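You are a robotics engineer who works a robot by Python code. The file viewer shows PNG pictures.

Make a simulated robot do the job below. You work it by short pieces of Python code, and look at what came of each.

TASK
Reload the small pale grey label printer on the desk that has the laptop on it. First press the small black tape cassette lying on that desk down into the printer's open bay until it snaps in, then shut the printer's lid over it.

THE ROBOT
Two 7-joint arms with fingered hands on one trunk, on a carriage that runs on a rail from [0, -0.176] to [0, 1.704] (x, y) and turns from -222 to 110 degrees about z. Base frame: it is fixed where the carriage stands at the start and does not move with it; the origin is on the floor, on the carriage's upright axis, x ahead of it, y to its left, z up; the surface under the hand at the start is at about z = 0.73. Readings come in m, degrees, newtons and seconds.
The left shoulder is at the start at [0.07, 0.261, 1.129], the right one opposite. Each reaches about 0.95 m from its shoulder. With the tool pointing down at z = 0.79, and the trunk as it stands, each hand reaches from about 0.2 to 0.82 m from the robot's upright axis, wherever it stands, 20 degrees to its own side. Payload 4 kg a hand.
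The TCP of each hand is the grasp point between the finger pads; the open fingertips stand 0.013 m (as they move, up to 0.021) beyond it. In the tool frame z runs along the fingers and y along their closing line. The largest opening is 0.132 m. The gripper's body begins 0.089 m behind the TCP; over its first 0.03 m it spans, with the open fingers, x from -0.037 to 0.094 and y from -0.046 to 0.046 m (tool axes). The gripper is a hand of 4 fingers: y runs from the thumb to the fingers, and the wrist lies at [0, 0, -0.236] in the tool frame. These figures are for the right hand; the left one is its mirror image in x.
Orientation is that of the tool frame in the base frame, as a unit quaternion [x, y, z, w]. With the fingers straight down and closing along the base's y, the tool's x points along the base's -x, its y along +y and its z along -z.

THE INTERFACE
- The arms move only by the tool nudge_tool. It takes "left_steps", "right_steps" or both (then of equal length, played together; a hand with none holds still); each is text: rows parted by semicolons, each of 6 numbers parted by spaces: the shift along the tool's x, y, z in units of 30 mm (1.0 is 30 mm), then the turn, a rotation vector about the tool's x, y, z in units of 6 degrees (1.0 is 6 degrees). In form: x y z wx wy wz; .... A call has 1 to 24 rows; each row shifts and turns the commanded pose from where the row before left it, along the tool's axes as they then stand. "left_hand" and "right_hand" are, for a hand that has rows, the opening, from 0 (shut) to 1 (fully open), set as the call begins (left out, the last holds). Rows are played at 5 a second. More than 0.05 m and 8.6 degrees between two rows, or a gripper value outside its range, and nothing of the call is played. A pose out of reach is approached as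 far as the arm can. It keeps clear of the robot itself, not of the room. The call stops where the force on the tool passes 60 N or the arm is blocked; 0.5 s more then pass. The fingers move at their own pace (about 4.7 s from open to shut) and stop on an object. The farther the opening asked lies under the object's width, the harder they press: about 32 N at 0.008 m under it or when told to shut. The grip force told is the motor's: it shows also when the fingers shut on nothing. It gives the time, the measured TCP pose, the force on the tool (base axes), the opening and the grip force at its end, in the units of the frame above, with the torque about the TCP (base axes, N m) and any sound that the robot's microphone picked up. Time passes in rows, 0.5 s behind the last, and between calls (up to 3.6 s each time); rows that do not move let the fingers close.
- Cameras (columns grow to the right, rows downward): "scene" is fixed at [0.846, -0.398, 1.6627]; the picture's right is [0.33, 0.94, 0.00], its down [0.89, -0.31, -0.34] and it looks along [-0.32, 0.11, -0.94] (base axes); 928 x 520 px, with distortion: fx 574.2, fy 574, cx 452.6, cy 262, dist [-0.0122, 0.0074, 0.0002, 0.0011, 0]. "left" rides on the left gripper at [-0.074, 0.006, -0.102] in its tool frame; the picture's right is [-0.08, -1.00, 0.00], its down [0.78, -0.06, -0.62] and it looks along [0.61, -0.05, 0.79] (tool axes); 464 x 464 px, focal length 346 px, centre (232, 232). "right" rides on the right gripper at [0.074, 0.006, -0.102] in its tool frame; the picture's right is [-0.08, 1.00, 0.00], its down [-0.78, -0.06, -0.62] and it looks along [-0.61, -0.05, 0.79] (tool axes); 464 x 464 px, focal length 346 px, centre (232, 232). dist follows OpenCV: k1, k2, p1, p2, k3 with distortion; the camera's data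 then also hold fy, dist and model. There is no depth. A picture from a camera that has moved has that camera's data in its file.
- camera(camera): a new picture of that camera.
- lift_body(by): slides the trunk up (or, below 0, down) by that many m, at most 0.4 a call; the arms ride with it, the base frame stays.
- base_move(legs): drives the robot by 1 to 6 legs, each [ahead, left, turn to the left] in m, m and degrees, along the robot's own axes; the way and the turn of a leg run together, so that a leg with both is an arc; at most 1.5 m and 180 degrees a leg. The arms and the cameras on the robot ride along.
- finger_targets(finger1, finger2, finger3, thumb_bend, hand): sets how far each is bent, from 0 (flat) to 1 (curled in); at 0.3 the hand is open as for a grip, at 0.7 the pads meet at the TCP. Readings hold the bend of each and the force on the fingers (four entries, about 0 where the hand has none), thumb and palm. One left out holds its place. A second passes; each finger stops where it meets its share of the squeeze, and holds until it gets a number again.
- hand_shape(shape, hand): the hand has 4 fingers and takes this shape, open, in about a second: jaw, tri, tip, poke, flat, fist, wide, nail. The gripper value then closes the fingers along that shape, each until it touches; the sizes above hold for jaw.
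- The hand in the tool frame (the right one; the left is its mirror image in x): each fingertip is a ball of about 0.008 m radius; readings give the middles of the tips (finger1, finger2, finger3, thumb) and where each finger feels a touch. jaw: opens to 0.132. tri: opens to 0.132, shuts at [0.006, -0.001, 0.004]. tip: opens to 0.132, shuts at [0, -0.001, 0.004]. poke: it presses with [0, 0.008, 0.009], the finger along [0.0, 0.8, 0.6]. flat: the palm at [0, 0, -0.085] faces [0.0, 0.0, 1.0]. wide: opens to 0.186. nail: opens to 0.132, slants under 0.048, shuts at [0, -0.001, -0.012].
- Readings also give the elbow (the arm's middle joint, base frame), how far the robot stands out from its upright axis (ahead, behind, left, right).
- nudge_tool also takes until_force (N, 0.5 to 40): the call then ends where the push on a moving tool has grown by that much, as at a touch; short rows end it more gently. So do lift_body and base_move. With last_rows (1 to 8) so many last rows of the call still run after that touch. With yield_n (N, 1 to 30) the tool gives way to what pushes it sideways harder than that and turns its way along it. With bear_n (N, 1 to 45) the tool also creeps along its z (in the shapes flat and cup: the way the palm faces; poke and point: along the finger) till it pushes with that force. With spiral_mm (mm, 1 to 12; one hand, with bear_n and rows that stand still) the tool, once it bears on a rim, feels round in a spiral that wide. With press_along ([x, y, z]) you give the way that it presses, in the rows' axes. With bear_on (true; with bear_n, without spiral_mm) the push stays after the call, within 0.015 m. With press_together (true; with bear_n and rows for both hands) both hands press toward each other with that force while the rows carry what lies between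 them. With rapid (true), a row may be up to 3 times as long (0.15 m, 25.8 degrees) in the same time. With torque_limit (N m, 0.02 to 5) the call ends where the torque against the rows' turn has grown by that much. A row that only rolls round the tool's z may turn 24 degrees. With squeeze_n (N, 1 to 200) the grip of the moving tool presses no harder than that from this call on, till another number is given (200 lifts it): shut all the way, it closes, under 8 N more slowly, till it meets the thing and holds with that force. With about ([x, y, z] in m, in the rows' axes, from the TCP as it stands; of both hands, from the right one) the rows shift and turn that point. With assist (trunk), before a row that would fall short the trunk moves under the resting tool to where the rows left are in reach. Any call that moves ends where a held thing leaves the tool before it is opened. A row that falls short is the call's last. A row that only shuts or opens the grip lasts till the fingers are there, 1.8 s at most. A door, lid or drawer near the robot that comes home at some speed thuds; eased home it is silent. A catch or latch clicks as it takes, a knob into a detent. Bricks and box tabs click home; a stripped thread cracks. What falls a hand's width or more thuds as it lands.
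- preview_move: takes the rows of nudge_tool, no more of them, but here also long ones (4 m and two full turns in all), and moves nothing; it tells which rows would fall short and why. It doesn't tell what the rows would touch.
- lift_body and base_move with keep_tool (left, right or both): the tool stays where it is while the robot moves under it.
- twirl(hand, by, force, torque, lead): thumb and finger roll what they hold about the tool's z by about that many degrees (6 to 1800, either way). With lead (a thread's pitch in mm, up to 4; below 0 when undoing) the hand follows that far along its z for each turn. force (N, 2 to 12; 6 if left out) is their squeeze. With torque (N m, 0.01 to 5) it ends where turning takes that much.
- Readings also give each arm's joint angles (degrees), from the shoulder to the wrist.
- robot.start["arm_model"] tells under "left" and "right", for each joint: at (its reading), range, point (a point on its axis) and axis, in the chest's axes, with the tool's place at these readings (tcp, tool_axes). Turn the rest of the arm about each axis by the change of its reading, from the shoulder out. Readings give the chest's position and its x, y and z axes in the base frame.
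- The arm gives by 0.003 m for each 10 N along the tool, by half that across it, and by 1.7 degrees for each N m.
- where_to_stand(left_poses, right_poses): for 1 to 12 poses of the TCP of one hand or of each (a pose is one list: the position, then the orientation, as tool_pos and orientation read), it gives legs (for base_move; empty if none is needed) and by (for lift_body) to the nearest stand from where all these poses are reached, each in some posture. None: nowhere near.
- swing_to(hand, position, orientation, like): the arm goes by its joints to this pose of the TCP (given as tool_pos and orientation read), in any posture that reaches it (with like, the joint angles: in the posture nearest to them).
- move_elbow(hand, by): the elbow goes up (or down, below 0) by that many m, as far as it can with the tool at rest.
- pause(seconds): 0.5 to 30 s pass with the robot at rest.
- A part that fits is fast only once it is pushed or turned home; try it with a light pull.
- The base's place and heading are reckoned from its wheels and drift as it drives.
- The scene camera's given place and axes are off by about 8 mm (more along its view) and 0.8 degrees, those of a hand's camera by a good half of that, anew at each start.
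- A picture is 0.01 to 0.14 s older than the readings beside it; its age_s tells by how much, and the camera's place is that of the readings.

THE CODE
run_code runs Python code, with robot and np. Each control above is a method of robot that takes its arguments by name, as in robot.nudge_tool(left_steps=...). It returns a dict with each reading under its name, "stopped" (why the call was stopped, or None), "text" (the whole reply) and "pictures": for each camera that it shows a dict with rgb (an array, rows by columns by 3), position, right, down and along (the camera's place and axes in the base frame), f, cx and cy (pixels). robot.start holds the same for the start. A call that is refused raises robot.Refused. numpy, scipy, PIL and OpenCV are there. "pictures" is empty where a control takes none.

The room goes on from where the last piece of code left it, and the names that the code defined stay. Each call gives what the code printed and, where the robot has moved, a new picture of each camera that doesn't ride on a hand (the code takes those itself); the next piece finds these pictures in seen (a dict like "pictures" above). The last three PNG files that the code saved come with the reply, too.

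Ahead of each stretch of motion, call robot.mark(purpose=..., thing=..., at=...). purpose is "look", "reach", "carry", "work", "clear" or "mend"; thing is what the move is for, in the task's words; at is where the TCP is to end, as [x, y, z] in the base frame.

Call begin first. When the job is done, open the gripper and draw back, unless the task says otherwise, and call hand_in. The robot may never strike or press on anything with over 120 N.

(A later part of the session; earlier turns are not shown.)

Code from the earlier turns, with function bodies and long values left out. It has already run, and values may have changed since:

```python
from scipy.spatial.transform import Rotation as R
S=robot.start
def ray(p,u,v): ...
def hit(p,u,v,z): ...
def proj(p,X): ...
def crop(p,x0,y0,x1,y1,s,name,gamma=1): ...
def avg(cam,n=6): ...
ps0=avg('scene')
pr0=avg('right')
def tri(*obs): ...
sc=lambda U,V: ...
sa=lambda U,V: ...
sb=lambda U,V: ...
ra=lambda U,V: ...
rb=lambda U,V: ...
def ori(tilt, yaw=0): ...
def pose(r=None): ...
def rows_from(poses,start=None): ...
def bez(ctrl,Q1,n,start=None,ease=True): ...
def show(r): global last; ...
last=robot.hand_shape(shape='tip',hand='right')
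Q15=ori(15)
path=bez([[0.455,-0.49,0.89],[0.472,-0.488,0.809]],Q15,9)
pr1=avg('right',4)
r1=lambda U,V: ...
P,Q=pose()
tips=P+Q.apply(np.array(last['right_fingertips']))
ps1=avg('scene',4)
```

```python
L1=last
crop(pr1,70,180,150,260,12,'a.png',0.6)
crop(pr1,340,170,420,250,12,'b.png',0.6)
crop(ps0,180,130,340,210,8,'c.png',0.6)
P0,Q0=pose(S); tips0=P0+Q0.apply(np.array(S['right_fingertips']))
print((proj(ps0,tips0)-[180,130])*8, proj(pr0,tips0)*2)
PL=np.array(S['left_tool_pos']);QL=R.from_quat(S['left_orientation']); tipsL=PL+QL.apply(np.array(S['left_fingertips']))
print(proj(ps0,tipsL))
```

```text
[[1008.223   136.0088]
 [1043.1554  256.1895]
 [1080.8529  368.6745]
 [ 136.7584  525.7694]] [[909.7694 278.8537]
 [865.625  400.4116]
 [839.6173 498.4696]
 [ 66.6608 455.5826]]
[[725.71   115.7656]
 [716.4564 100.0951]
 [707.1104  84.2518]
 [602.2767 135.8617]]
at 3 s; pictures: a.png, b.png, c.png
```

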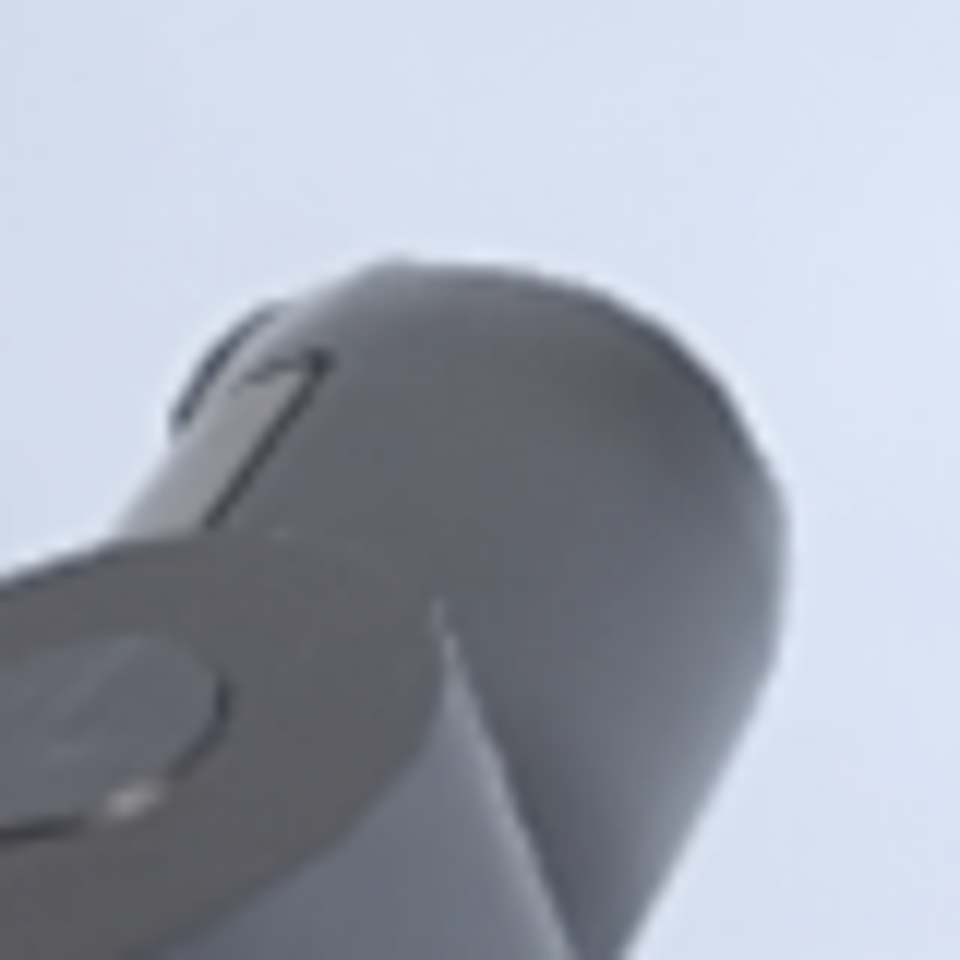

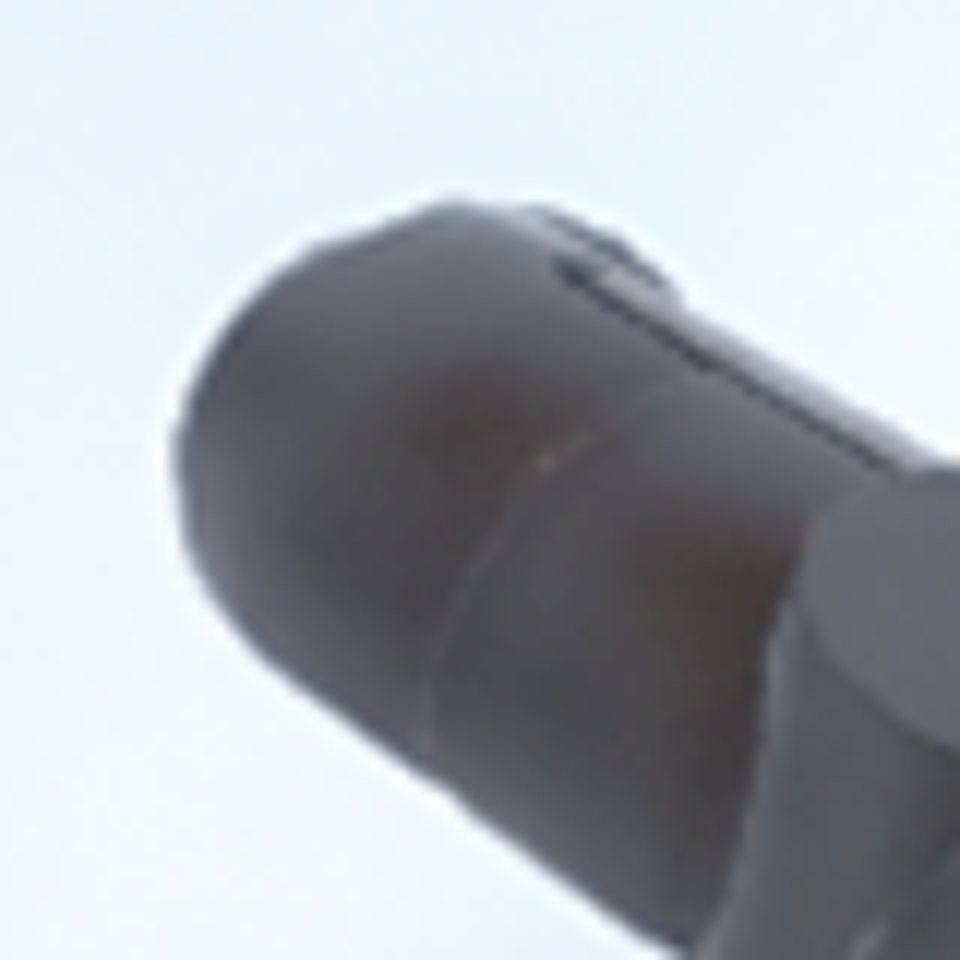

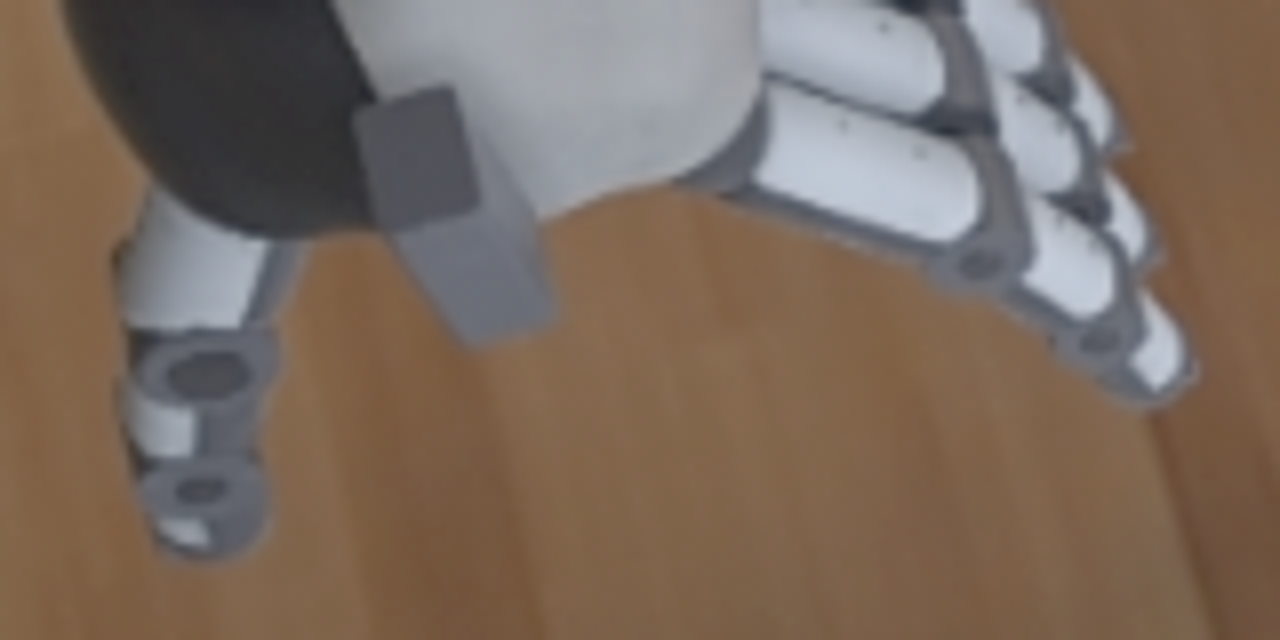

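```python
from scipy.optimize import least_squares
def corr(p,x):
    M=np.stack([p['right'],p['down'],p['along']],1); q=dict(p)
    q['position']=np.array(p['position'])+M@x[:3]; M2=M@R.from_rotvec(x[3:]).as_matrix()
    q['right'],q['down'],q['along']=M2.T; return q
isS=lambda p:'dist' in p and p['rgb'].shape[1]>500
T1=pose(L1)[0]+pose(L1)[1].apply([[0.023,0.102,-0.012],[0,0.0494,0.0045],[-0.023,0.102,-0.012],[0,-0.051,0.0045]])
T0=P0+Q0.apply([[0.023,0.074,0.0047],[0,0.074,0.0047],[-0.023,0.074,0.0047],[0,-0.076,0.004]])
s1=lambda U,V:(ps0,265+U/8,200+V/8)
known=[((pr1,110,227.1),T1[3],1.5),((pr1,375.8,208.75),T1[1],1.5),((pr0,46,233),T0[3],2.5),((pr0,446,204),T0[1],3),
 (s1(263,512),T1[3],.7),(s1(745,365),T1[1],.7),(s1(950,148),T1[0],.7),(s1(1008,322),T1[2],.7),
 ((ps0,180+208/8,130+505/8),T0[3],.8),((ps0,180+1143/8,130+357/8),T0[2],.8),((ps0,608,134),tipsL[3],2)]
shared=dict(text=[r1(453,313),rb(502,492),sb(400,375)],farl=[r1(361,367),rb(203,708)],farr=[r1(564,354),rb(812,665)],
 btn=[r1(826,724),ra(335,478),sc(190,75)],lidtop=[sc(283,893),ra(207,1125)],lidlow=[sc(235,800),ra(128,792),r1(709,790)],
 tray=[sa(160,188),ra(266,93)])
def BA():
    global xs,xr
    names=list(shared); X0=np.concatenate([tri(*shared[n])[0] for n in names])
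    def res(x):
        xs,xr=x[:6],x[6:12]; o=[xs[:3]/[.006,.006,.01],xs[3:]/np.radians(.6),xr[:3]/[.0035,.0035,.005],xr[3:]/np.radians(.35)]
        for (p,u,v),X,s in known: o.append((proj(corr(p,xs if isS(p) else xr),X)[0]-[u,v])/s)
        for i,n in enumerate(names):
            for p,u,v in shared[n]: o.append((proj(corr(p,xs if isS(p) else xr),x[12+3*i:15+3*i])[0]-[u,v])/0.7)
        return np.concatenate(o)
    r=least_squares(res,np.r_[np.zeros(12),X0],x_scale=0.01)
    xs,xr=r.x[:6],r.x[6:12]; print(xs,xr,r.cost); print(r.fun.round(1))
    for i,n in enumerate(names): print(n,r.x[12+3*i:15+3*i])
BA()
C=lambda p:corr(p,xs if isS(p) else xr)
H=lambda o,z:hit(C(o[0]),o[1],o[2],z)
for z in (0.748,0.750): print(z,[H(r1(*q),z) for q in [(453,313),(326,256),(573,238),(567,356),(358,371)]])
for z in (0.728,0.73): print(z,[H(r1(*q),z) for q in [(345,206),(552,189)]],[H(rb(*q),z) for q in [(220,205),(760,158)]])
for nm,q in dict(fl=(85,345),fr=(835,85),br=(1005,520),bl=(235,800)).items(): print(nm,H(sc(*q),0.791))
```

```text
[-0.0039  0.0005 -0.0058 -0.0042 -0.0062 -0.0017] [-0.0036 -0.0017  0.0001  0.0017 -0.01   -0.0008] 6.63986534152274
[-0.7  0.1 -0.6 -0.4 -0.6 -0.2 -1.  -0.5  0.   0.3 -1.6 -0.1 -0.2 -0.8
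 -0.3  0.5  0.1 -0.2  1.1  0.3 -0.3  0.5 -0.2 -0.3  0.   0.8 -0.2  0.1
  0.   0.3 -0.  -0.7  0.3  0.   0.2 -0.  -0.8  0.1  0.5 -0.4  0.4  0.2
 -0.8 -0.3 -0.2 -0.   0.3  0.  -0.6 -0.1  0.4  0.3  0.4 -0.6 -0.2  0.1
  0.3 -0.1 -0.3  0.2  0.1 -0.   0.2 -0.   0.1 -0.1 -0.1  0. ]
text [ 0.4897 -0.4963  0.7487]
farl [ 0.5081 -0.524   0.747 ]
farr [ 0.509  -0.4674  0.7466]
btn [ 0.7226 -0.3419  0.7883]
lidtop [ 0.8507 -0.3755  0.8711]
lidlow [ 0.8353 -0.3754  0.7926]
tray [ 0.6549 -0.3512  0.7317]
0.748 [array([ 0.4903, -0.4964,  0.748 ]), array([ 0.4701, -0.5246,  0.748 ]), array([ 0.4707, -0.4665,  0.748 ]), array([ 0.5085, -0.4666,  0.748 ]), array([ 0.5085, -0.525 ,  0.748 ])]
0.75 [array([ 0.4886, -0.4962,  0.75  ]), array([ 0.4687, -0.5241,  0.75  ]), array([ 0.4693, -0.4667,  0.75  ]), array([ 0.5065, -0.4669,  0.75  ]), array([ 0.5065, -0.5244,  0.75  ])]
0.728 [array([ 0.4699, -0.5219,  0.728 ]), array([ 0.4701, -0.4695,  0.728 ])] [array([ 0.4692, -0.519 ,  0.728 ]), array([ 0.469 , -0.4708,  0.728 ])]
0.73 [array([ 0.4687, -0.5214,  0.73  ]), array([ 0.4689, -0.4697,  0.73  ])] [array([ 0.4686, -0.519 ,  0.73  ]), array([ 0.4684, -0.471 ,  0.73  ])]
fl [ 0.7595 -0.3742  0.791 ]
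fr [ 0.7607 -0.2408  0.791 ]
br [ 0.8356 -0.2411  0.791 ]
bl [ 0.8351 -0.375   0.791 ]
at 3 s; pictures: none, as the robot has not moved
```

```python
G=np.array([0.4878,-0.4948,0.7465])
robot.mark(purpose='reach',thing='small black tape cassette',at=G.tolist())
cmd=(np.array([0.472,-0.488,0.809]),Q15)
path=bez([G],Q15,5)
show(robot.nudge_tool(right_steps=rows_from(path),right_hand=0.55))
F=np.array(last['right_contact_force'])
if last['stopped'] is None and np.linalg.norm(F)<4:
    show(robot.nudge_tool(right_steps='0 0 0 0 0 0',right_hand=0,squeeze_n=18))
pr2=avg('right',4); crop(pr2,0,0,464,464,2,'a.png',0.7)
```

```text
stopped: None
time_s: 4.6
right_tool_pos: [0.4893, -0.4935, 0.7461]
right_orientation: [-0.003, 0.991, 0.0, 0.132]
right_contact_force: [-0.8, -0.3, -0.4]
right_wrist_torque: [0.0, -0.03, -0.02]
right_gripper_width: 0.0722
right_grasp_force: 0.0
right_shape: tip
right_bend: [0.01, 0.48, 0.01, 0.48]
right_finger forces: [0.0, 0.0, 0.0, 0.1, 0.0, 0.1]
right_fingertips: [[0.0226, 0.1039, -0.0123], [0.0004, 0.0437, 0.0049], [-0.0231, 0.1036, -0.0116], [-0.0001, -0.045, 0.0041]]
right_joint angles: [25.0, 78.8, -39.5, 100.1, -107.7, 63.8, 108.8]
right_elbow: [0.1328, -0.6247, 1.0582]
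right joints allow a turn about the tool's z of: [60.0, -280.0]
robot x, y, heading: [-0.0016, -0.0001, -0.0]
chest position: [-0.0004, -0.0002, 1.1289]
stopped: None
time_s: 6.1
right_tool_pos: [0.4892, -0.4935, 0.7464]
right_orientation: [-0.003, 0.991, 0.0, 0.133]
right_contact_force: [-0.1, -1.3, -0.1]
right_mean force: [0.01, -0.25, -0.27]
right_wrist_torque: [0.03, -0.02, -0.03]
right_gripper_width: 0.0536
right_grasp_force: 18.1
right_shape: tip
right_bend: [0.08, 0.54, 0.08, 0.53]
right_finger forces: [0.0, 16.9, 0.0, 0.0, 17.1, 0.0]
right_fingertips: [[0.023, 0.0948, -0.0062], [-0.0005, 0.0345, 0.0048], [-0.0234, 0.0952, -0.006], [0.0007, -0.036, 0.0029]]
right_touch: [-, [-0.0001, 0.0302, 0.0043], -, [0.0, -0.0305, 0.003]]
right_joint angles: [25.0, 78.9, -39.5, 100.2, -107.8, 63.8, 108.9]
right_elbow: [0.1328, -0.6247, 1.0582]
right joints allow a turn about the tool's z of: [60.0, -280.0]
robot x, y, heading: [-0.0016, -0.0001, -0.0]
chest position: [-0.0005, -0.0001, 1.1288]
at 6 s; pictures: scene, a.png
```

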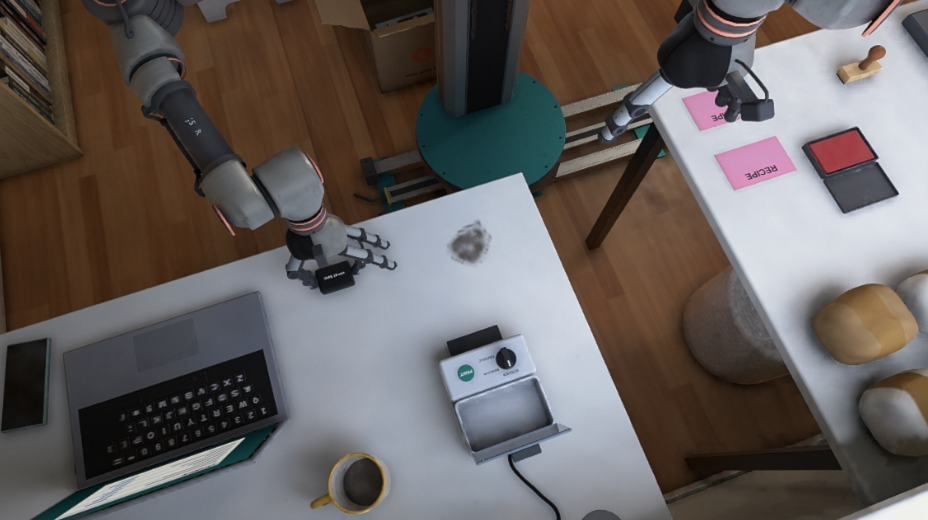

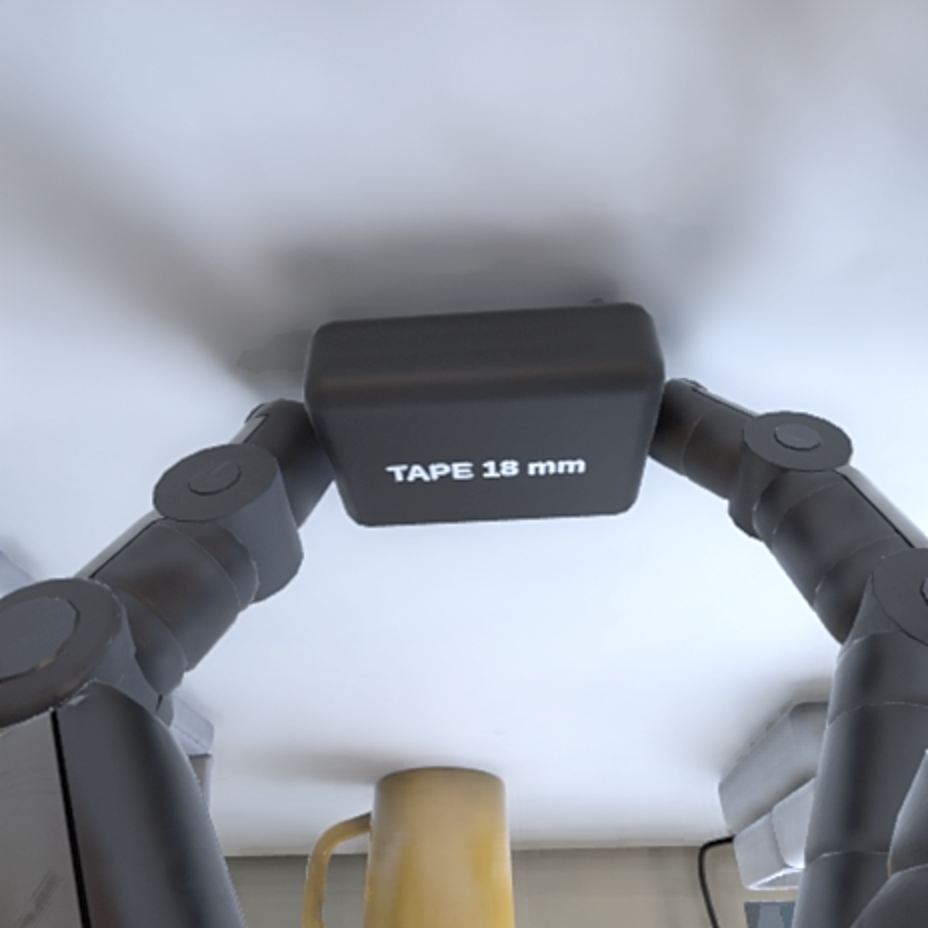

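```python
L2=last
def hitplane(o,P,n):
    a,r=ray(C(o[0]),o[1],o[2]); n=np.array(n,float); return a+r*((np.array(P)-a)@n)/(r@n)
P,Q=pose(); r2=lambda U,V:(pr2,U/2,V/2)
for nm,uv,x in [('f2 dip',(797,437),.009),('f2 dip out',(852,447),.009),('th dip',(215,476),.011),('th dip out',(153,497),.011),('th pip',(30,635),.012)]:
    print(nm,Q.inv().apply(hitplane(r2(*uv),P+Q.apply([x,0,0]),Q.apply([1,0,0]))-P))
for z in (0.747,0.748): print(z,[H(r2(*q),z) for q in [(486,470),(306,400),(665,378),(632,513),(352,527)]])
print([H(r2(*q),0.73) for q in [(340,321),(625,304)]])
print('floor back',hitplane(ra(300,680),[0.832,0,0],[1,0,0]),'rim back',hitplane(ra(300,757),[0.832,0,0],[1,0,0]),hitplane(ra(300,783),[0.836,0,0],[1,0,0]))
print('rim front',hitplane(ra(300,572),[0.762,0,0],[1,0,0]))
print(tri((C(ps0),*sc(103,355)[1:]),(C(pr0),*ra(170,582)[1:])))
crop(pr1,335,275,435,464,6,'a.png',1)
```

```text
f2 dip [ 0.009   0.0473 -0.0135]
f2 dip out [ 0.009   0.0542 -0.0169]
th dip [ 0.011  -0.0441 -0.0171]
th dip out [ 0.011  -0.0525 -0.0214]
th pip [ 0.012  -0.0577 -0.0481]
0.747 [array([ 0.4944, -0.4955,  0.747 ]), array([ 0.4721, -0.5241,  0.747 ]), array([ 0.4722, -0.4655,  0.747 ]), array([ 0.5123, -0.4661,  0.747 ]), array([ 0.5121, -0.5248,  0.747 ])]
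0.748 [array([ 0.4931, -0.4954,  0.748 ]), array([ 0.4711, -0.5237,  0.748 ]), array([ 0.4711, -0.4658,  0.748 ]), array([ 0.5107, -0.4664,  0.748 ]), array([ 0.5105, -0.5244,  0.748 ])]
[array([ 0.4704, -0.5197,  0.73  ]), array([ 0.471 , -0.4694,  0.73  ])]
floor back [ 0.832  -0.3229  0.7631] rim back [ 0.832  -0.3305  0.7866] [ 0.836  -0.3314  0.7916]
rim front [ 0.762  -0.3414  0.7827]
(array([ 0.7615, -0.3721,  0.7842]), [0.0005, 0.0005])
at 6 s; pictures: a.png
```

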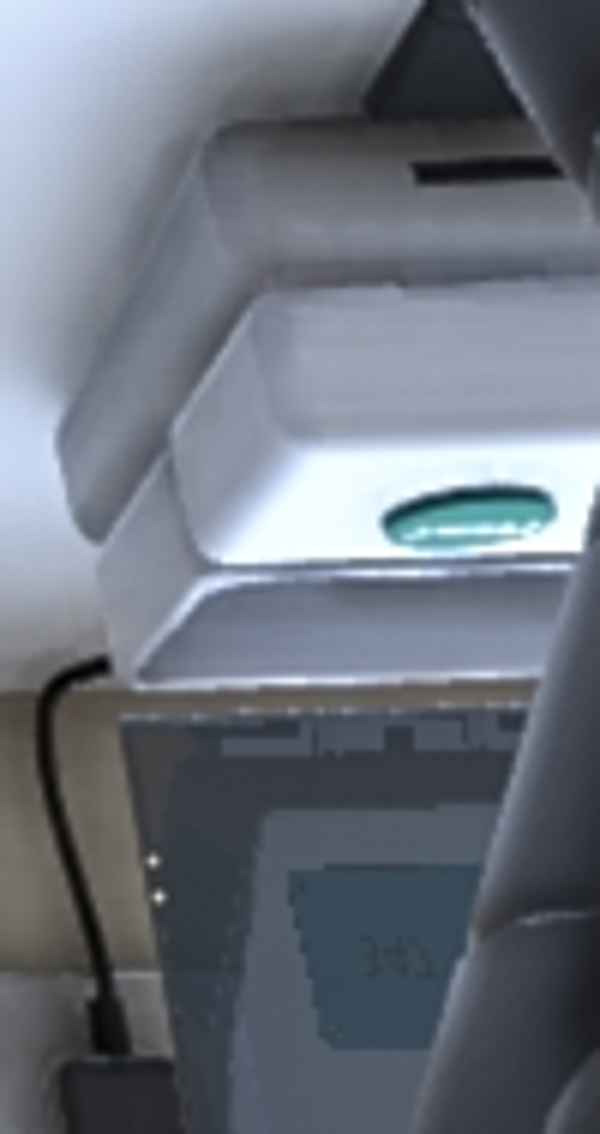

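```python
robot.mark(purpose='carry',thing='small black tape cassette',at=[0.795,-0.3065,0.781])
A=np.array([0.787,-0.3065,0.832])
path=bez([[0.489,-0.4935,0.88],[0.73,-0.32,0.91],A],Q15,15)
print(np.array([p_ for p_,q_ in path]))
show(robot.nudge_tool(right_steps=rows_from(path)))
L3=last
pr3=avg('right',4); crop(pr3,0,0,464,464,2,'a.png',0.9)
ps3=avg('scene',4); crop(ps3,420,320,600,480,6,'b.png',0.9)
```

```text
[[ 0.4905 -0.4926  0.7631]
 [ 0.496  -0.4886  0.7836]
 [ 0.5076 -0.4803  0.805 ]
 [ 0.525  -0.468   0.8248]
 [ 0.5472 -0.4525  0.8415]
 [ 0.5726 -0.4349  0.8547]
 [ 0.6002 -0.4161  0.8645]
 [ 0.629  -0.3969  0.8709]
 [ 0.6579 -0.3779  0.8741]
 [ 0.6863 -0.3598  0.8741]
 [ 0.7133 -0.3432  0.8709]
 [ 0.738  -0.329   0.8646]
 [ 0.7592 -0.3177  0.8554]
 [ 0.7759 -0.3102  0.844 ]
 [ 0.787  -0.3065  0.832 ]]
stopped: None
time_s: 9.7
right_tool_pos: [0.7854, -0.3079, 0.8326]
right_orientation: [0.002, 0.992, 0.001, 0.13]
right_contact_force: [-0.1, -0.2, 0.8]
right_wrist_torque: [0.0, 0.01, -0.01]
right_gripper_width: 0.0535
right_grasp_force: 17.6
right_shape: tip
right_bend: [0.2, 0.54, 0.2, 0.53]
right_finger forces: [0.0, 17.0, 0.0, 0.0, 16.9, 0.0]
right_fingertips: [[0.0228, 0.0833, 0.0016], [-0.0005, 0.0345, 0.0048], [-0.023, 0.0824, 0.0021], [0.0007, -0.036, 0.0029]]
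right_touch: [-, [0.0, 0.0299, 0.0049], -, [0.0003, -0.0302, 0.0029]]
right_joint angles: [70.0, 24.5, -45.3, 43.4, -131.1, 84.4, 98.4]
right_elbow: [0.4042, -0.3981, 1.0304]
right joints allow a turn about the tool's z of: [80.0, -270.0]
robot x, y, heading: [-0.0016, -0.0001, -0.0]
chest position: [-0.0006, -0.0002, 1.1288]
at 10 s; pictures: scene, a.png, b.png
```

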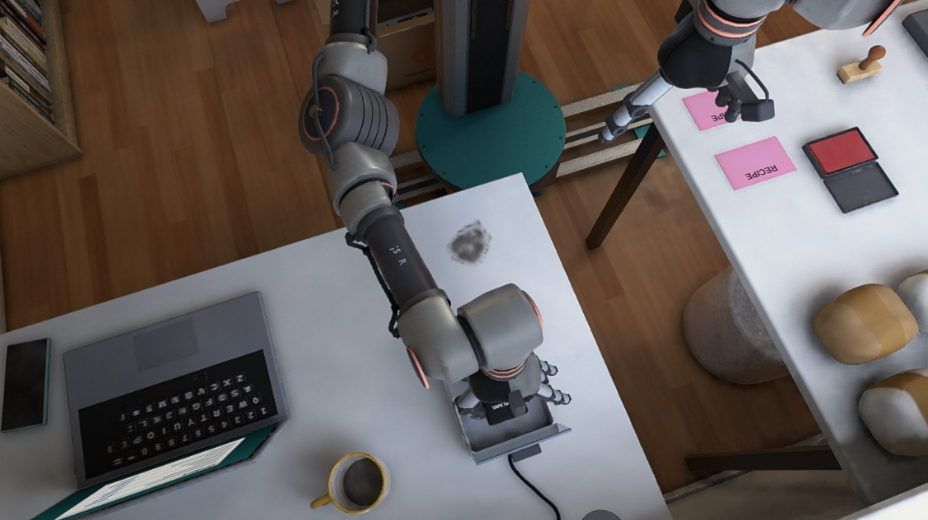

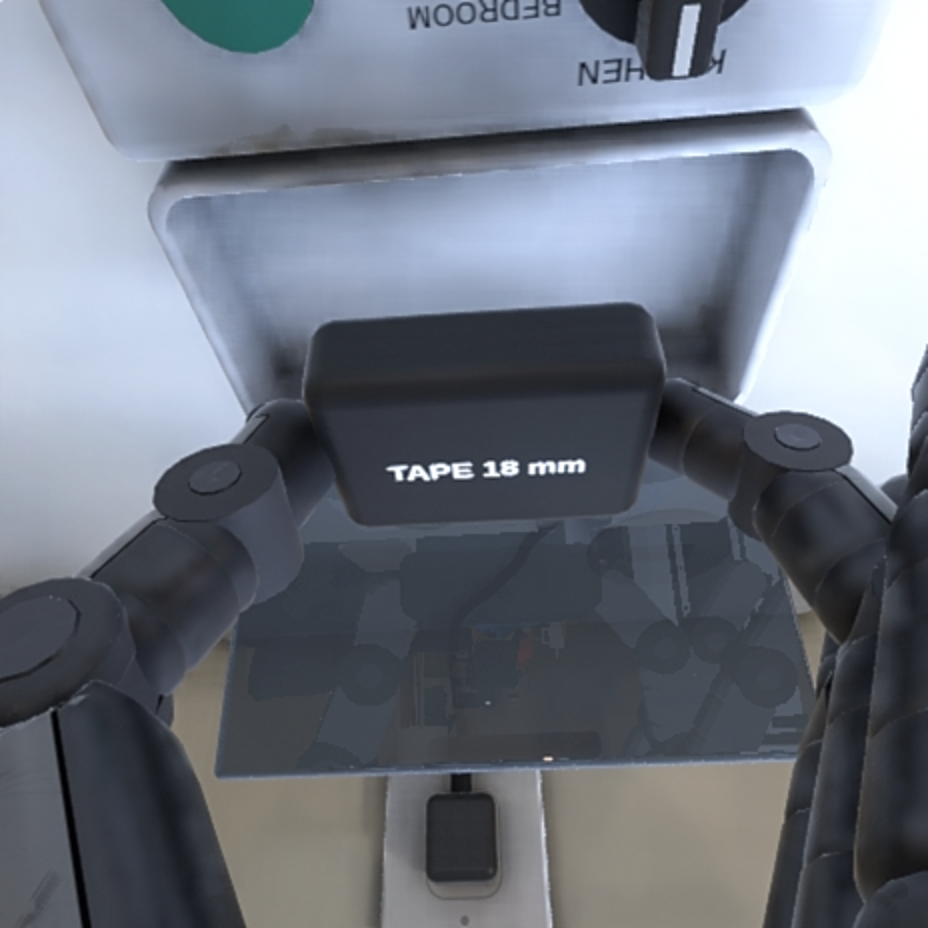

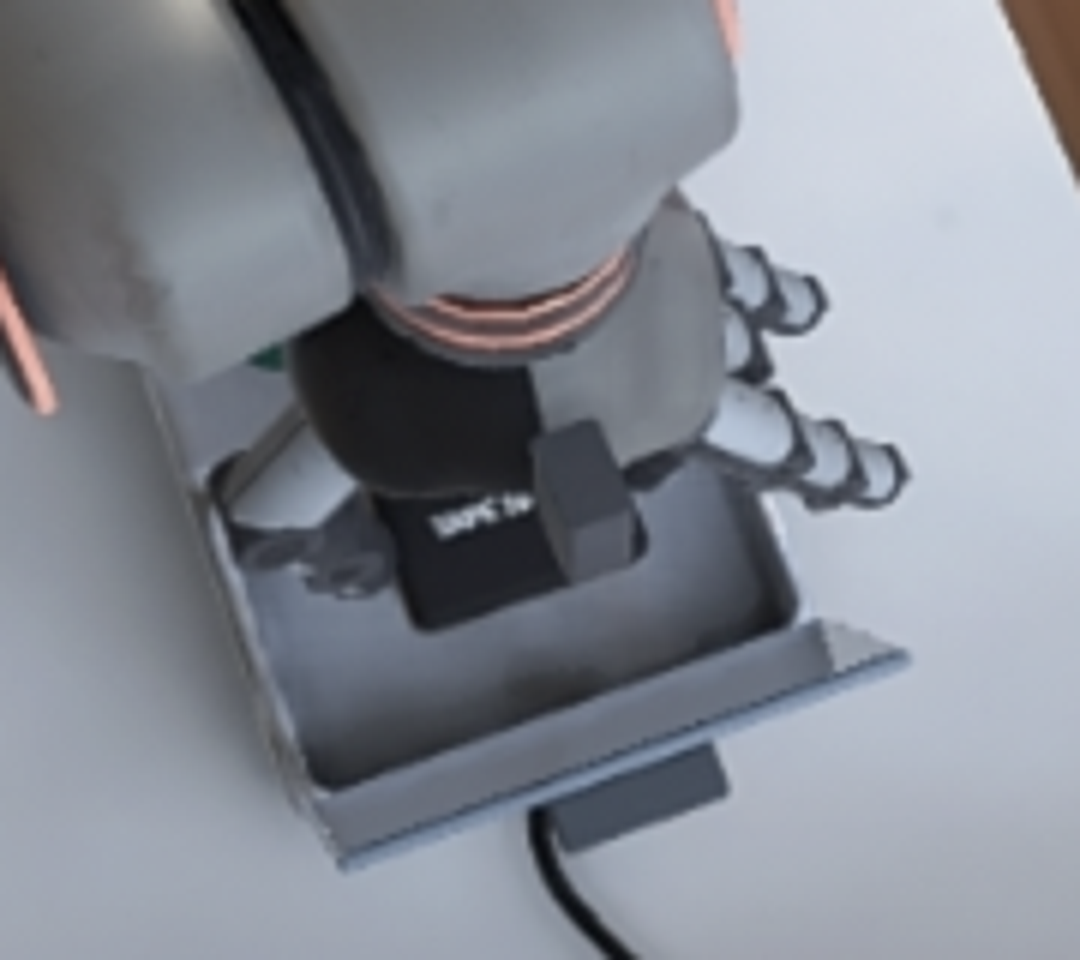

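```python
r=robot.camera(camera='right'); print(r['text'])
r3=lambda U,V:(pr3,U/2,V/2)
shared['lidtop'].append(r3(216,777))
shared['ifl']=[r3(172,205),sc(121,362)]
shared['ifr']=[r3(808,156),sc(815,118)]
shared['btnedge']=[r3(250,52),sc(214,145)]
BA()
for z in (0.784,0.786): print(z,[H(r3(*q),z) for q in [(148,210),(245,415),(831,160),(748,400),(200,196),(780,151),(166,225),(815,180)]])
print([H(r3(*q),0.763) for q in [(290,362),(680,345)]])
for nm,q in dict(fl=(85,345),fr=(835,85),br=(1005,520),bl=(235,800),ib=(620,657),if_=(450,232)).items(): print(nm,H(sc(*q),0.785))
z=pose()[0][2]+0.0016
print([H(r3(*q),z) for q in [(486,470),(306,400),(665,378),(632,513),(352,527)]])
```

```text
taken
[-0.0034 -0.0001 -0.005  -0.0044 -0.0069 -0.0034] [-0.0038 -0.0019  0.0004  0.0004 -0.0088 -0.002 ] 7.9585148346392005
[-0.6 -0.  -0.5 -0.4 -0.7 -0.3 -1.1 -0.5  0.1  0.1 -1.4 -0.3 -0.5 -0.9
 -0.1  0.6 -0.2 -0.3  1.3  0.4 -0.3  0.5 -0.1 -0.2  0.1  1.  -0.1  0.3
 -0.1  0.2  0.  -0.7  0.5  0.3  0.3  0.1 -1.  -0.1  0.5 -0.2  0.5  0.2
 -1.  -0.4 -0.1 -0.   0.2  0.  -0.5  0.   0.3  0.   0.4 -0.4 -0.2  0.2
  0.5  0.3 -0.1 -0.1 -0.3  0.3  0.  -0.3  0.3  0.1  0.  -0.  -0.   0.
  0.1  0.  -0.4 -0.1 -0.2  0.   0.7 -0.7  0.1  0.  -0.4 -0.1]
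text [ 0.4899 -0.4963  0.7488]
farl [ 0.5086 -0.524   0.7468]
farr [ 0.5095 -0.4673  0.7462]
btn [ 0.7223 -0.3416  0.7886]
lidtop [ 0.8502 -0.3749  0.872 ]
lidlow [ 0.8349 -0.3748  0.793 ]
tray [ 0.6547 -0.3511  0.7324]
ifl [ 0.7627 -0.369   0.7833]
ifr [ 0.763  -0.2436  0.7849]
btnedge [ 0.7345 -0.3426  0.7874]
0.784 [array([ 0.7629, -0.374 ,  0.784 ]), array([ 0.8262, -0.3756,  0.784 ]), array([ 0.7648, -0.2383,  0.784 ]), array([ 0.834 , -0.2376,  0.784 ]), array([ 0.7609, -0.3624,  0.784 ]), array([ 0.762 , -0.2488,  0.784 ]), array([ 0.7666, -0.3719,  0.784 ]), array([ 0.7688, -0.2401,  0.784 ])]
0.786 [array([ 0.7617, -0.3729,  0.786 ]), array([ 0.824 , -0.3745,  0.786 ]), array([ 0.7636, -0.2394,  0.786 ]), array([ 0.8317, -0.2387,  0.786 ]), array([ 0.7597, -0.3614,  0.786 ]), array([ 0.7609, -0.2496,  0.786 ]), array([ 0.7653, -0.3708,  0.786 ]), array([ 0.7676, -0.2411,  0.786 ])]
[array([ 0.8275, -0.3663,  0.763 ]), array([ 0.832 , -0.2521,  0.763 ])]
fl [ 0.7585 -0.3735  0.785 ]
fr [ 0.7594 -0.2393  0.785 ]
br [ 0.8347 -0.2395  0.785 ]
bl [ 0.8346 -0.3742  0.785 ]
ib [ 0.8342 -0.3072  0.785 ]
if_ [ 0.761  -0.3095  0.785 ]
[array([ 0.7908, -0.3086,  0.8342]), array([ 0.7686, -0.3367,  0.8342]), array([ 0.7693, -0.2789,  0.8342]), array([ 0.8087, -0.2798,  0.8342]), array([ 0.8078, -0.3375,  0.8342])]
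at 10 s; pictures: none, as the robot has not moved
```

```python
robot.mark(purpose='carry',thing='small black tape cassette',at=[0.7935,-0.3065,0.781])
path=[([0.7905,-0.307,0.820],Q15),([0.7935,-0.3065,0.806],Q15),([0.7935,-0.3065,0.795],Q15)]+[([0.7935,-0.3065,z],Q15) for z in np.arange(0.792,0.773,-0.003)]
show(robot.nudge_tool(right_steps=rows_from(path),until_force=3))
L4=last
pr4=avg('right',4); crop(pr4,0,0,464,464,2,'a.png',0.9)
ps4=avg('scene',4); crop(ps4,420,320,600,480,6,'b.png',0.9)
```

```text
stopped: stopped in row 10 (right hand): the force on the tool changed by as much as was asked; the commanded pose now lies on the row's line, as far along as the tool got
time_s: 13.0
right_tool_pos: [0.7955, -0.3058, 0.7843]
right_orientation: [0.002, 0.991, 0.002, 0.131]
right_contact_force: [0.0, -0.2, 0.7]
right_wrist_torque: [0.08, 0.01, -0.02]
right_gripper_width: 0.0535
right_grasp_force: 18.0
right_shape: tip
right_bend: [0.19, 0.54, 0.2, 0.53]
right_finger forces: [1.1, 17.2, 0.0, 0.0, 17.6, 0.0]
right_fingertips: [[0.0228, 0.084, 0.0017], [-0.0005, 0.0345, 0.0048], [-0.023, 0.0824, 0.0021], [0.0007, -0.036, 0.0029]]
right_touch: [[0.0249, 0.0667, -0.009], [0.0007, 0.0298, 0.0047], -, [0.0001, -0.0295, 0.0033]]
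right_joint angles: [68.4, 21.5, -45.5, 35.6, -131.8, 77.6, 95.3]
right_elbow: [0.4086, -0.3754, 1.0213]
right joints allow a turn about the tool's z of: [80.0, -270.0]
robot x, y, heading: [-0.0016, -0.0001, -0.0]
chest position: [-0.0008, 0.0, 1.1288]
stopped in row 10 (right hand): the force on the tool changed by as much as was asked; the commanded pose now lies on the row's line, as far along as the tool got
at 13 s; pictures: scene, a.png, b.png
```

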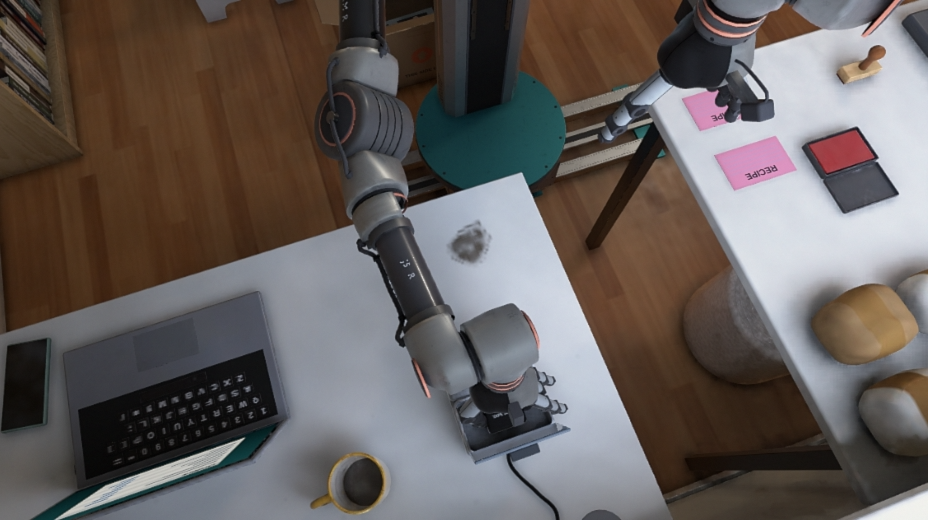

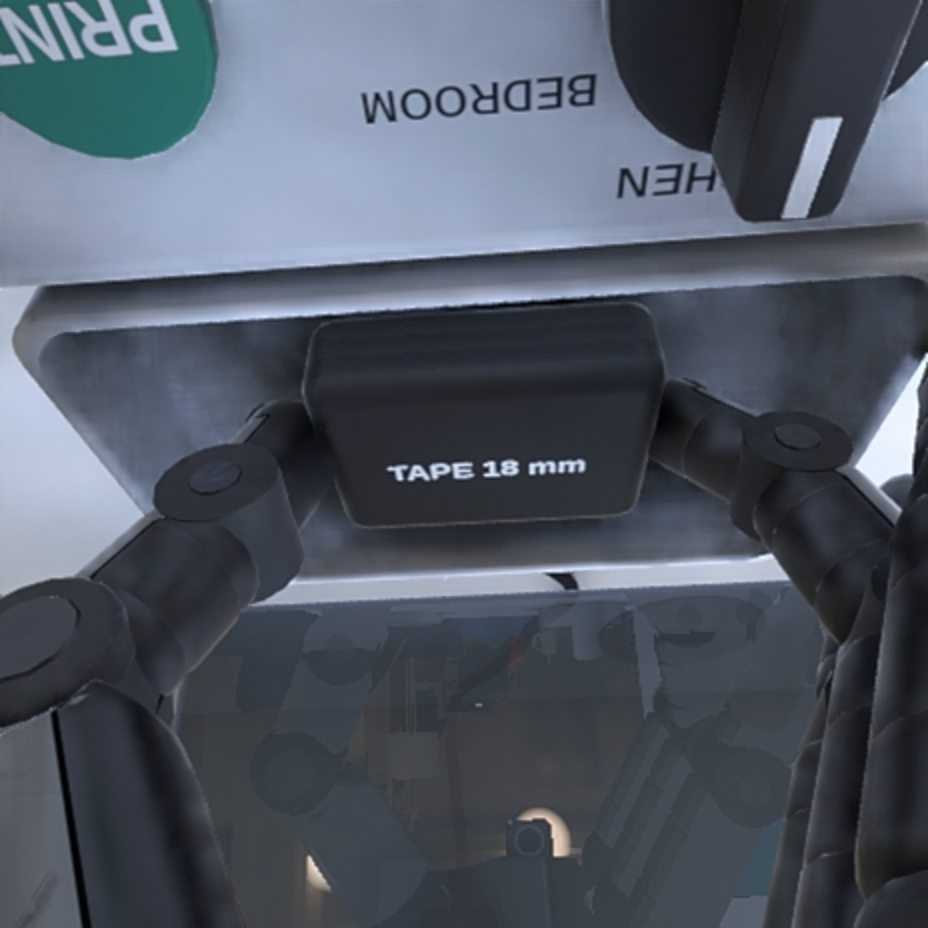

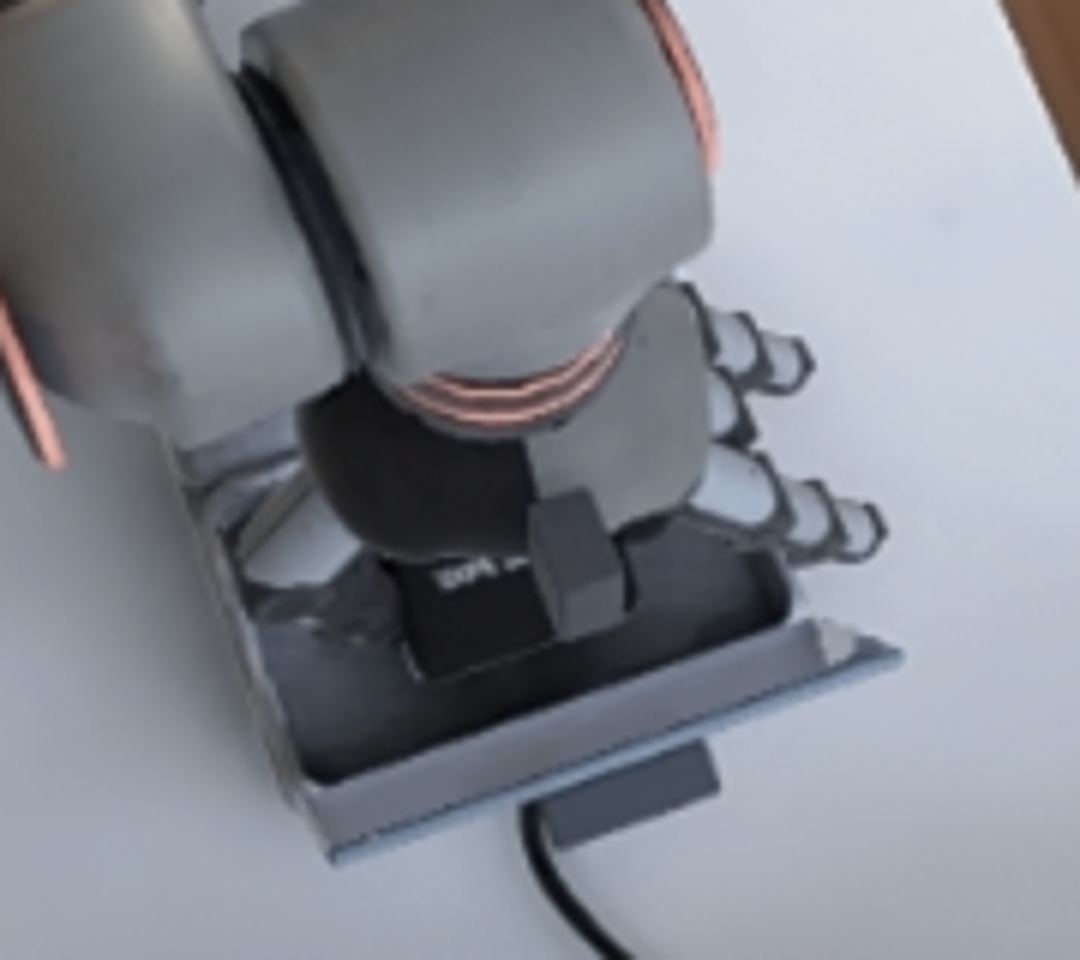

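```python
robot.mark(purpose='carry',thing='small black tape cassette',at=[0.7935,-0.3075,0.780])
show(robot.finger_targets(finger1=0.0,finger3=0.0,hand='right'))
L5=last
pr5=avg('right',4); crop(pr5,0,0,464,464,2,'a.png',0.9)
ps5=avg('scene',4); crop(ps5,420,320,600,480,6,'b.png',0.9)
r4=lambda U,V:(pr4,U/2,V/2)
for z in (0.785,): print(z,[H(r4(*q),z) for q in [(14,345),(150,505),(80,331),(890,276),(860,462),(320,571),(740,553)]])
print([H(r4(*q),0.7865) for q in [(363,108),(594,88),(619,183)]],[H(r3(*q),0.7865) for q in [(409,18),(560,6),(580,74)]])
```

```text
stopped: None
time_s: 13.9
right_tool_pos: [0.7957, -0.3058, 0.784]
right_orientation: [0.002, 0.991, 0.001, 0.131]
right_contact_force: [0.6, -0.1, 0.4]
right_mean force: [0.39, -0.01, 0.71]
right_wrist_torque: [0.02, 0.0, 0.0]
right_gripper_width: 0.1208
right_grasp_force: 17.3
right_shape: fingers
right_bend: [0.07, 0.54, 0.18, 0.53]
right_finger forces: [0.0, 17.6, 0.1, 0.1, 17.7, 0.1]
right_fingertips: [[0.0227, 0.0952, -0.0071], [-0.0005, 0.0345, 0.0048], [-0.023, 0.0842, 0.0013], [0.0007, -0.036, 0.0029]]
right_touch: [-, [0.0005, 0.0293, 0.0048], -, [0.0, -0.0299, 0.0026]]
right_joint angles: [68.3, 21.5, -45.6, 35.7, -131.9, 77.6, 95.4]
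right_elbow: [0.4086, -0.3754, 1.0213]
robot x, y, heading: [-0.0016, -0.0001, -0.0]
chest position: [-0.0006, -0.0001, 1.1288]
0.785 [array([ 0.7588, -0.3729,  0.785 ]), array([ 0.801 , -0.3718,  0.785 ]), array([ 0.7572, -0.362 ,  0.785 ]), array([ 0.7584, -0.2495,  0.785 ]), array([ 0.8013, -0.2379,  0.785 ]), array([ 0.8307, -0.3458,  0.785 ]), array([ 0.8332, -0.2522,  0.785 ])]
[array([ 0.7293, -0.3155,  0.7865]), array([ 0.7294, -0.2913,  0.7865]), array([ 0.7404, -0.2877,  0.7865])] [array([ 0.7322, -0.3159,  0.7865]), array([ 0.7326, -0.2917,  0.7865]), array([ 0.7433, -0.2881,  0.7865])]
at 14 s; pictures: scene, a.png, b.png
```

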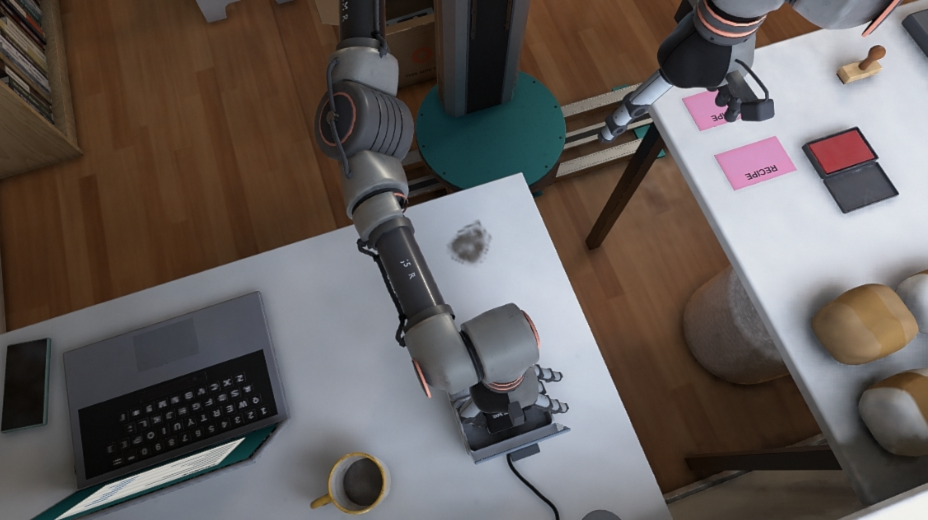

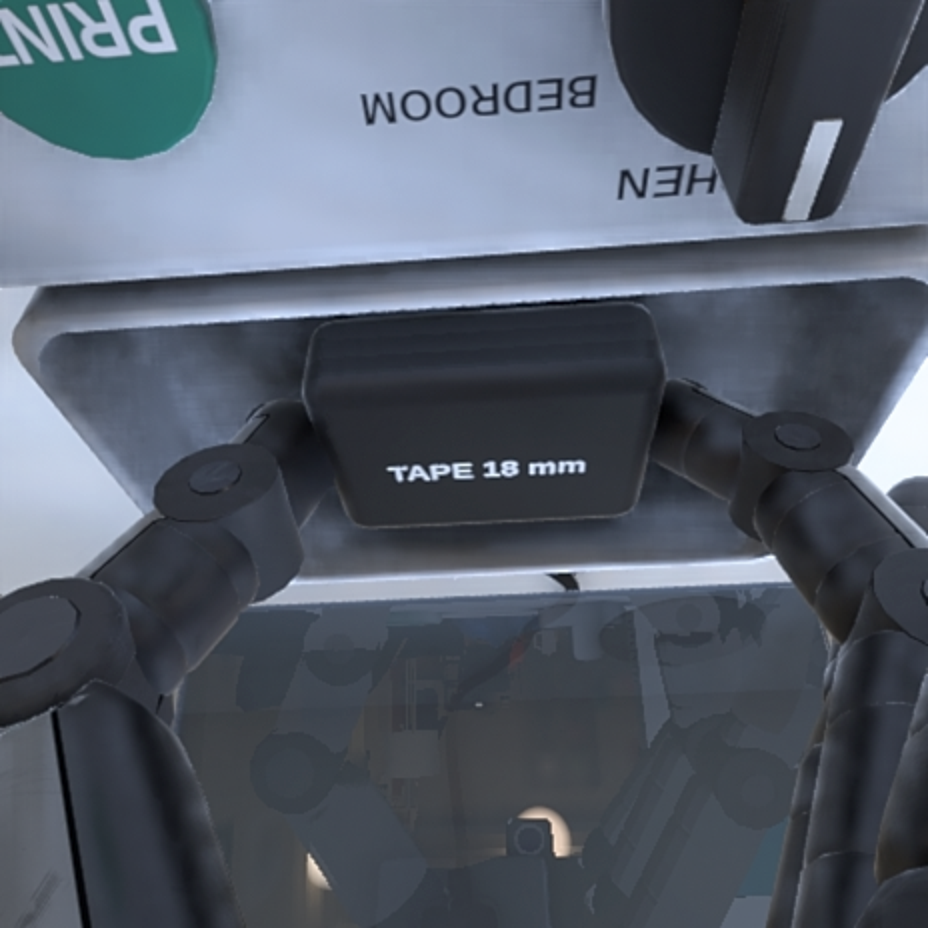

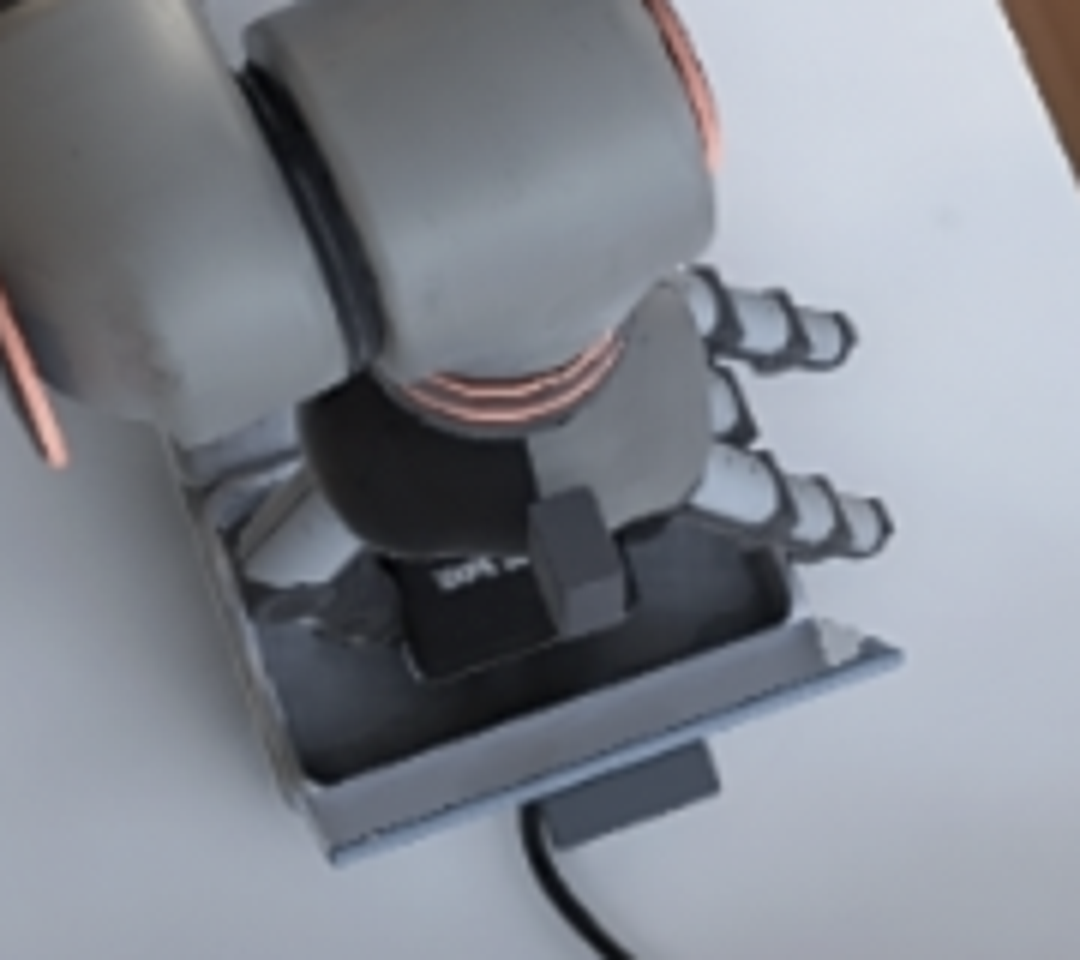

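```python
robot.mark(purpose='work',thing='small black tape cassette',at=[0.7925,-0.3058,0.777])
P,Q=pose()
path=[(P+[-0.003,0,-0.001],Q)]+[(P+[-0.003,0,-d],Q) for d in np.arange(0.0025,0.018,0.0015)]
show(robot.nudge_tool(right_steps=rows_from(path),until_force=12))
L6=last
pr6=avg('right',4); crop(pr6,0,0,464,464,2,'a.png',0.8)
ps6=avg('scene',4); crop(ps6,420,320,600,480,6,'b.png',0.8)
```

```text
stopped: stopped in row 8 (right hand): the force on the tool changed by as much as was asked; the commanded pose now lies on the row's line, as far along as the tool got
time_s: 16.1
right_tool_pos: [0.7925, -0.3057, 0.7816]
right_orientation: [0.0, 0.991, -0.001, 0.134]
right_contact_force: [0.3, -0.3, 3.7]
right_wrist_torque: [-0.05, -0.02, -0.01]
right_gripper_width: 0.1217
right_grasp_force: 18.5
right_shape: fingers
right_bend: [0.06, 0.54, 0.18, 0.53]
right_finger forces: [0.1, 19.0, 0.0, 0.0, 19.4, 0.0]
right_fingertips: [[0.0224, 0.0963, -0.0068], [-0.0005, 0.0345, 0.0048], [-0.023, 0.0842, 0.0013], [0.0007, -0.036, 0.0029]]
right_touch: [-, [0.0002, 0.0287, 0.0054], -, [0.0, -0.0318, 0.003]]
right_joint angles: [67.6, 22.3, -45.9, 37.7, -131.8, 77.6, 96.3]
right_elbow: [0.4042, -0.3832, 1.0154]
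right joints allow a turn about the tool's z of: [80.0, -270.0]
robot x, y, heading: [-0.0016, -0.0001, -0.0]
chest position: [-0.0007, 0.0006, 1.1277]
heard: snap
stopped in row 8 (right hand): the force on the tool changed by as much as was asked; the commanded pose now lies on the row's line, as far along as the tool got
at 16 s; pictures: scene, a.png, b.png
```

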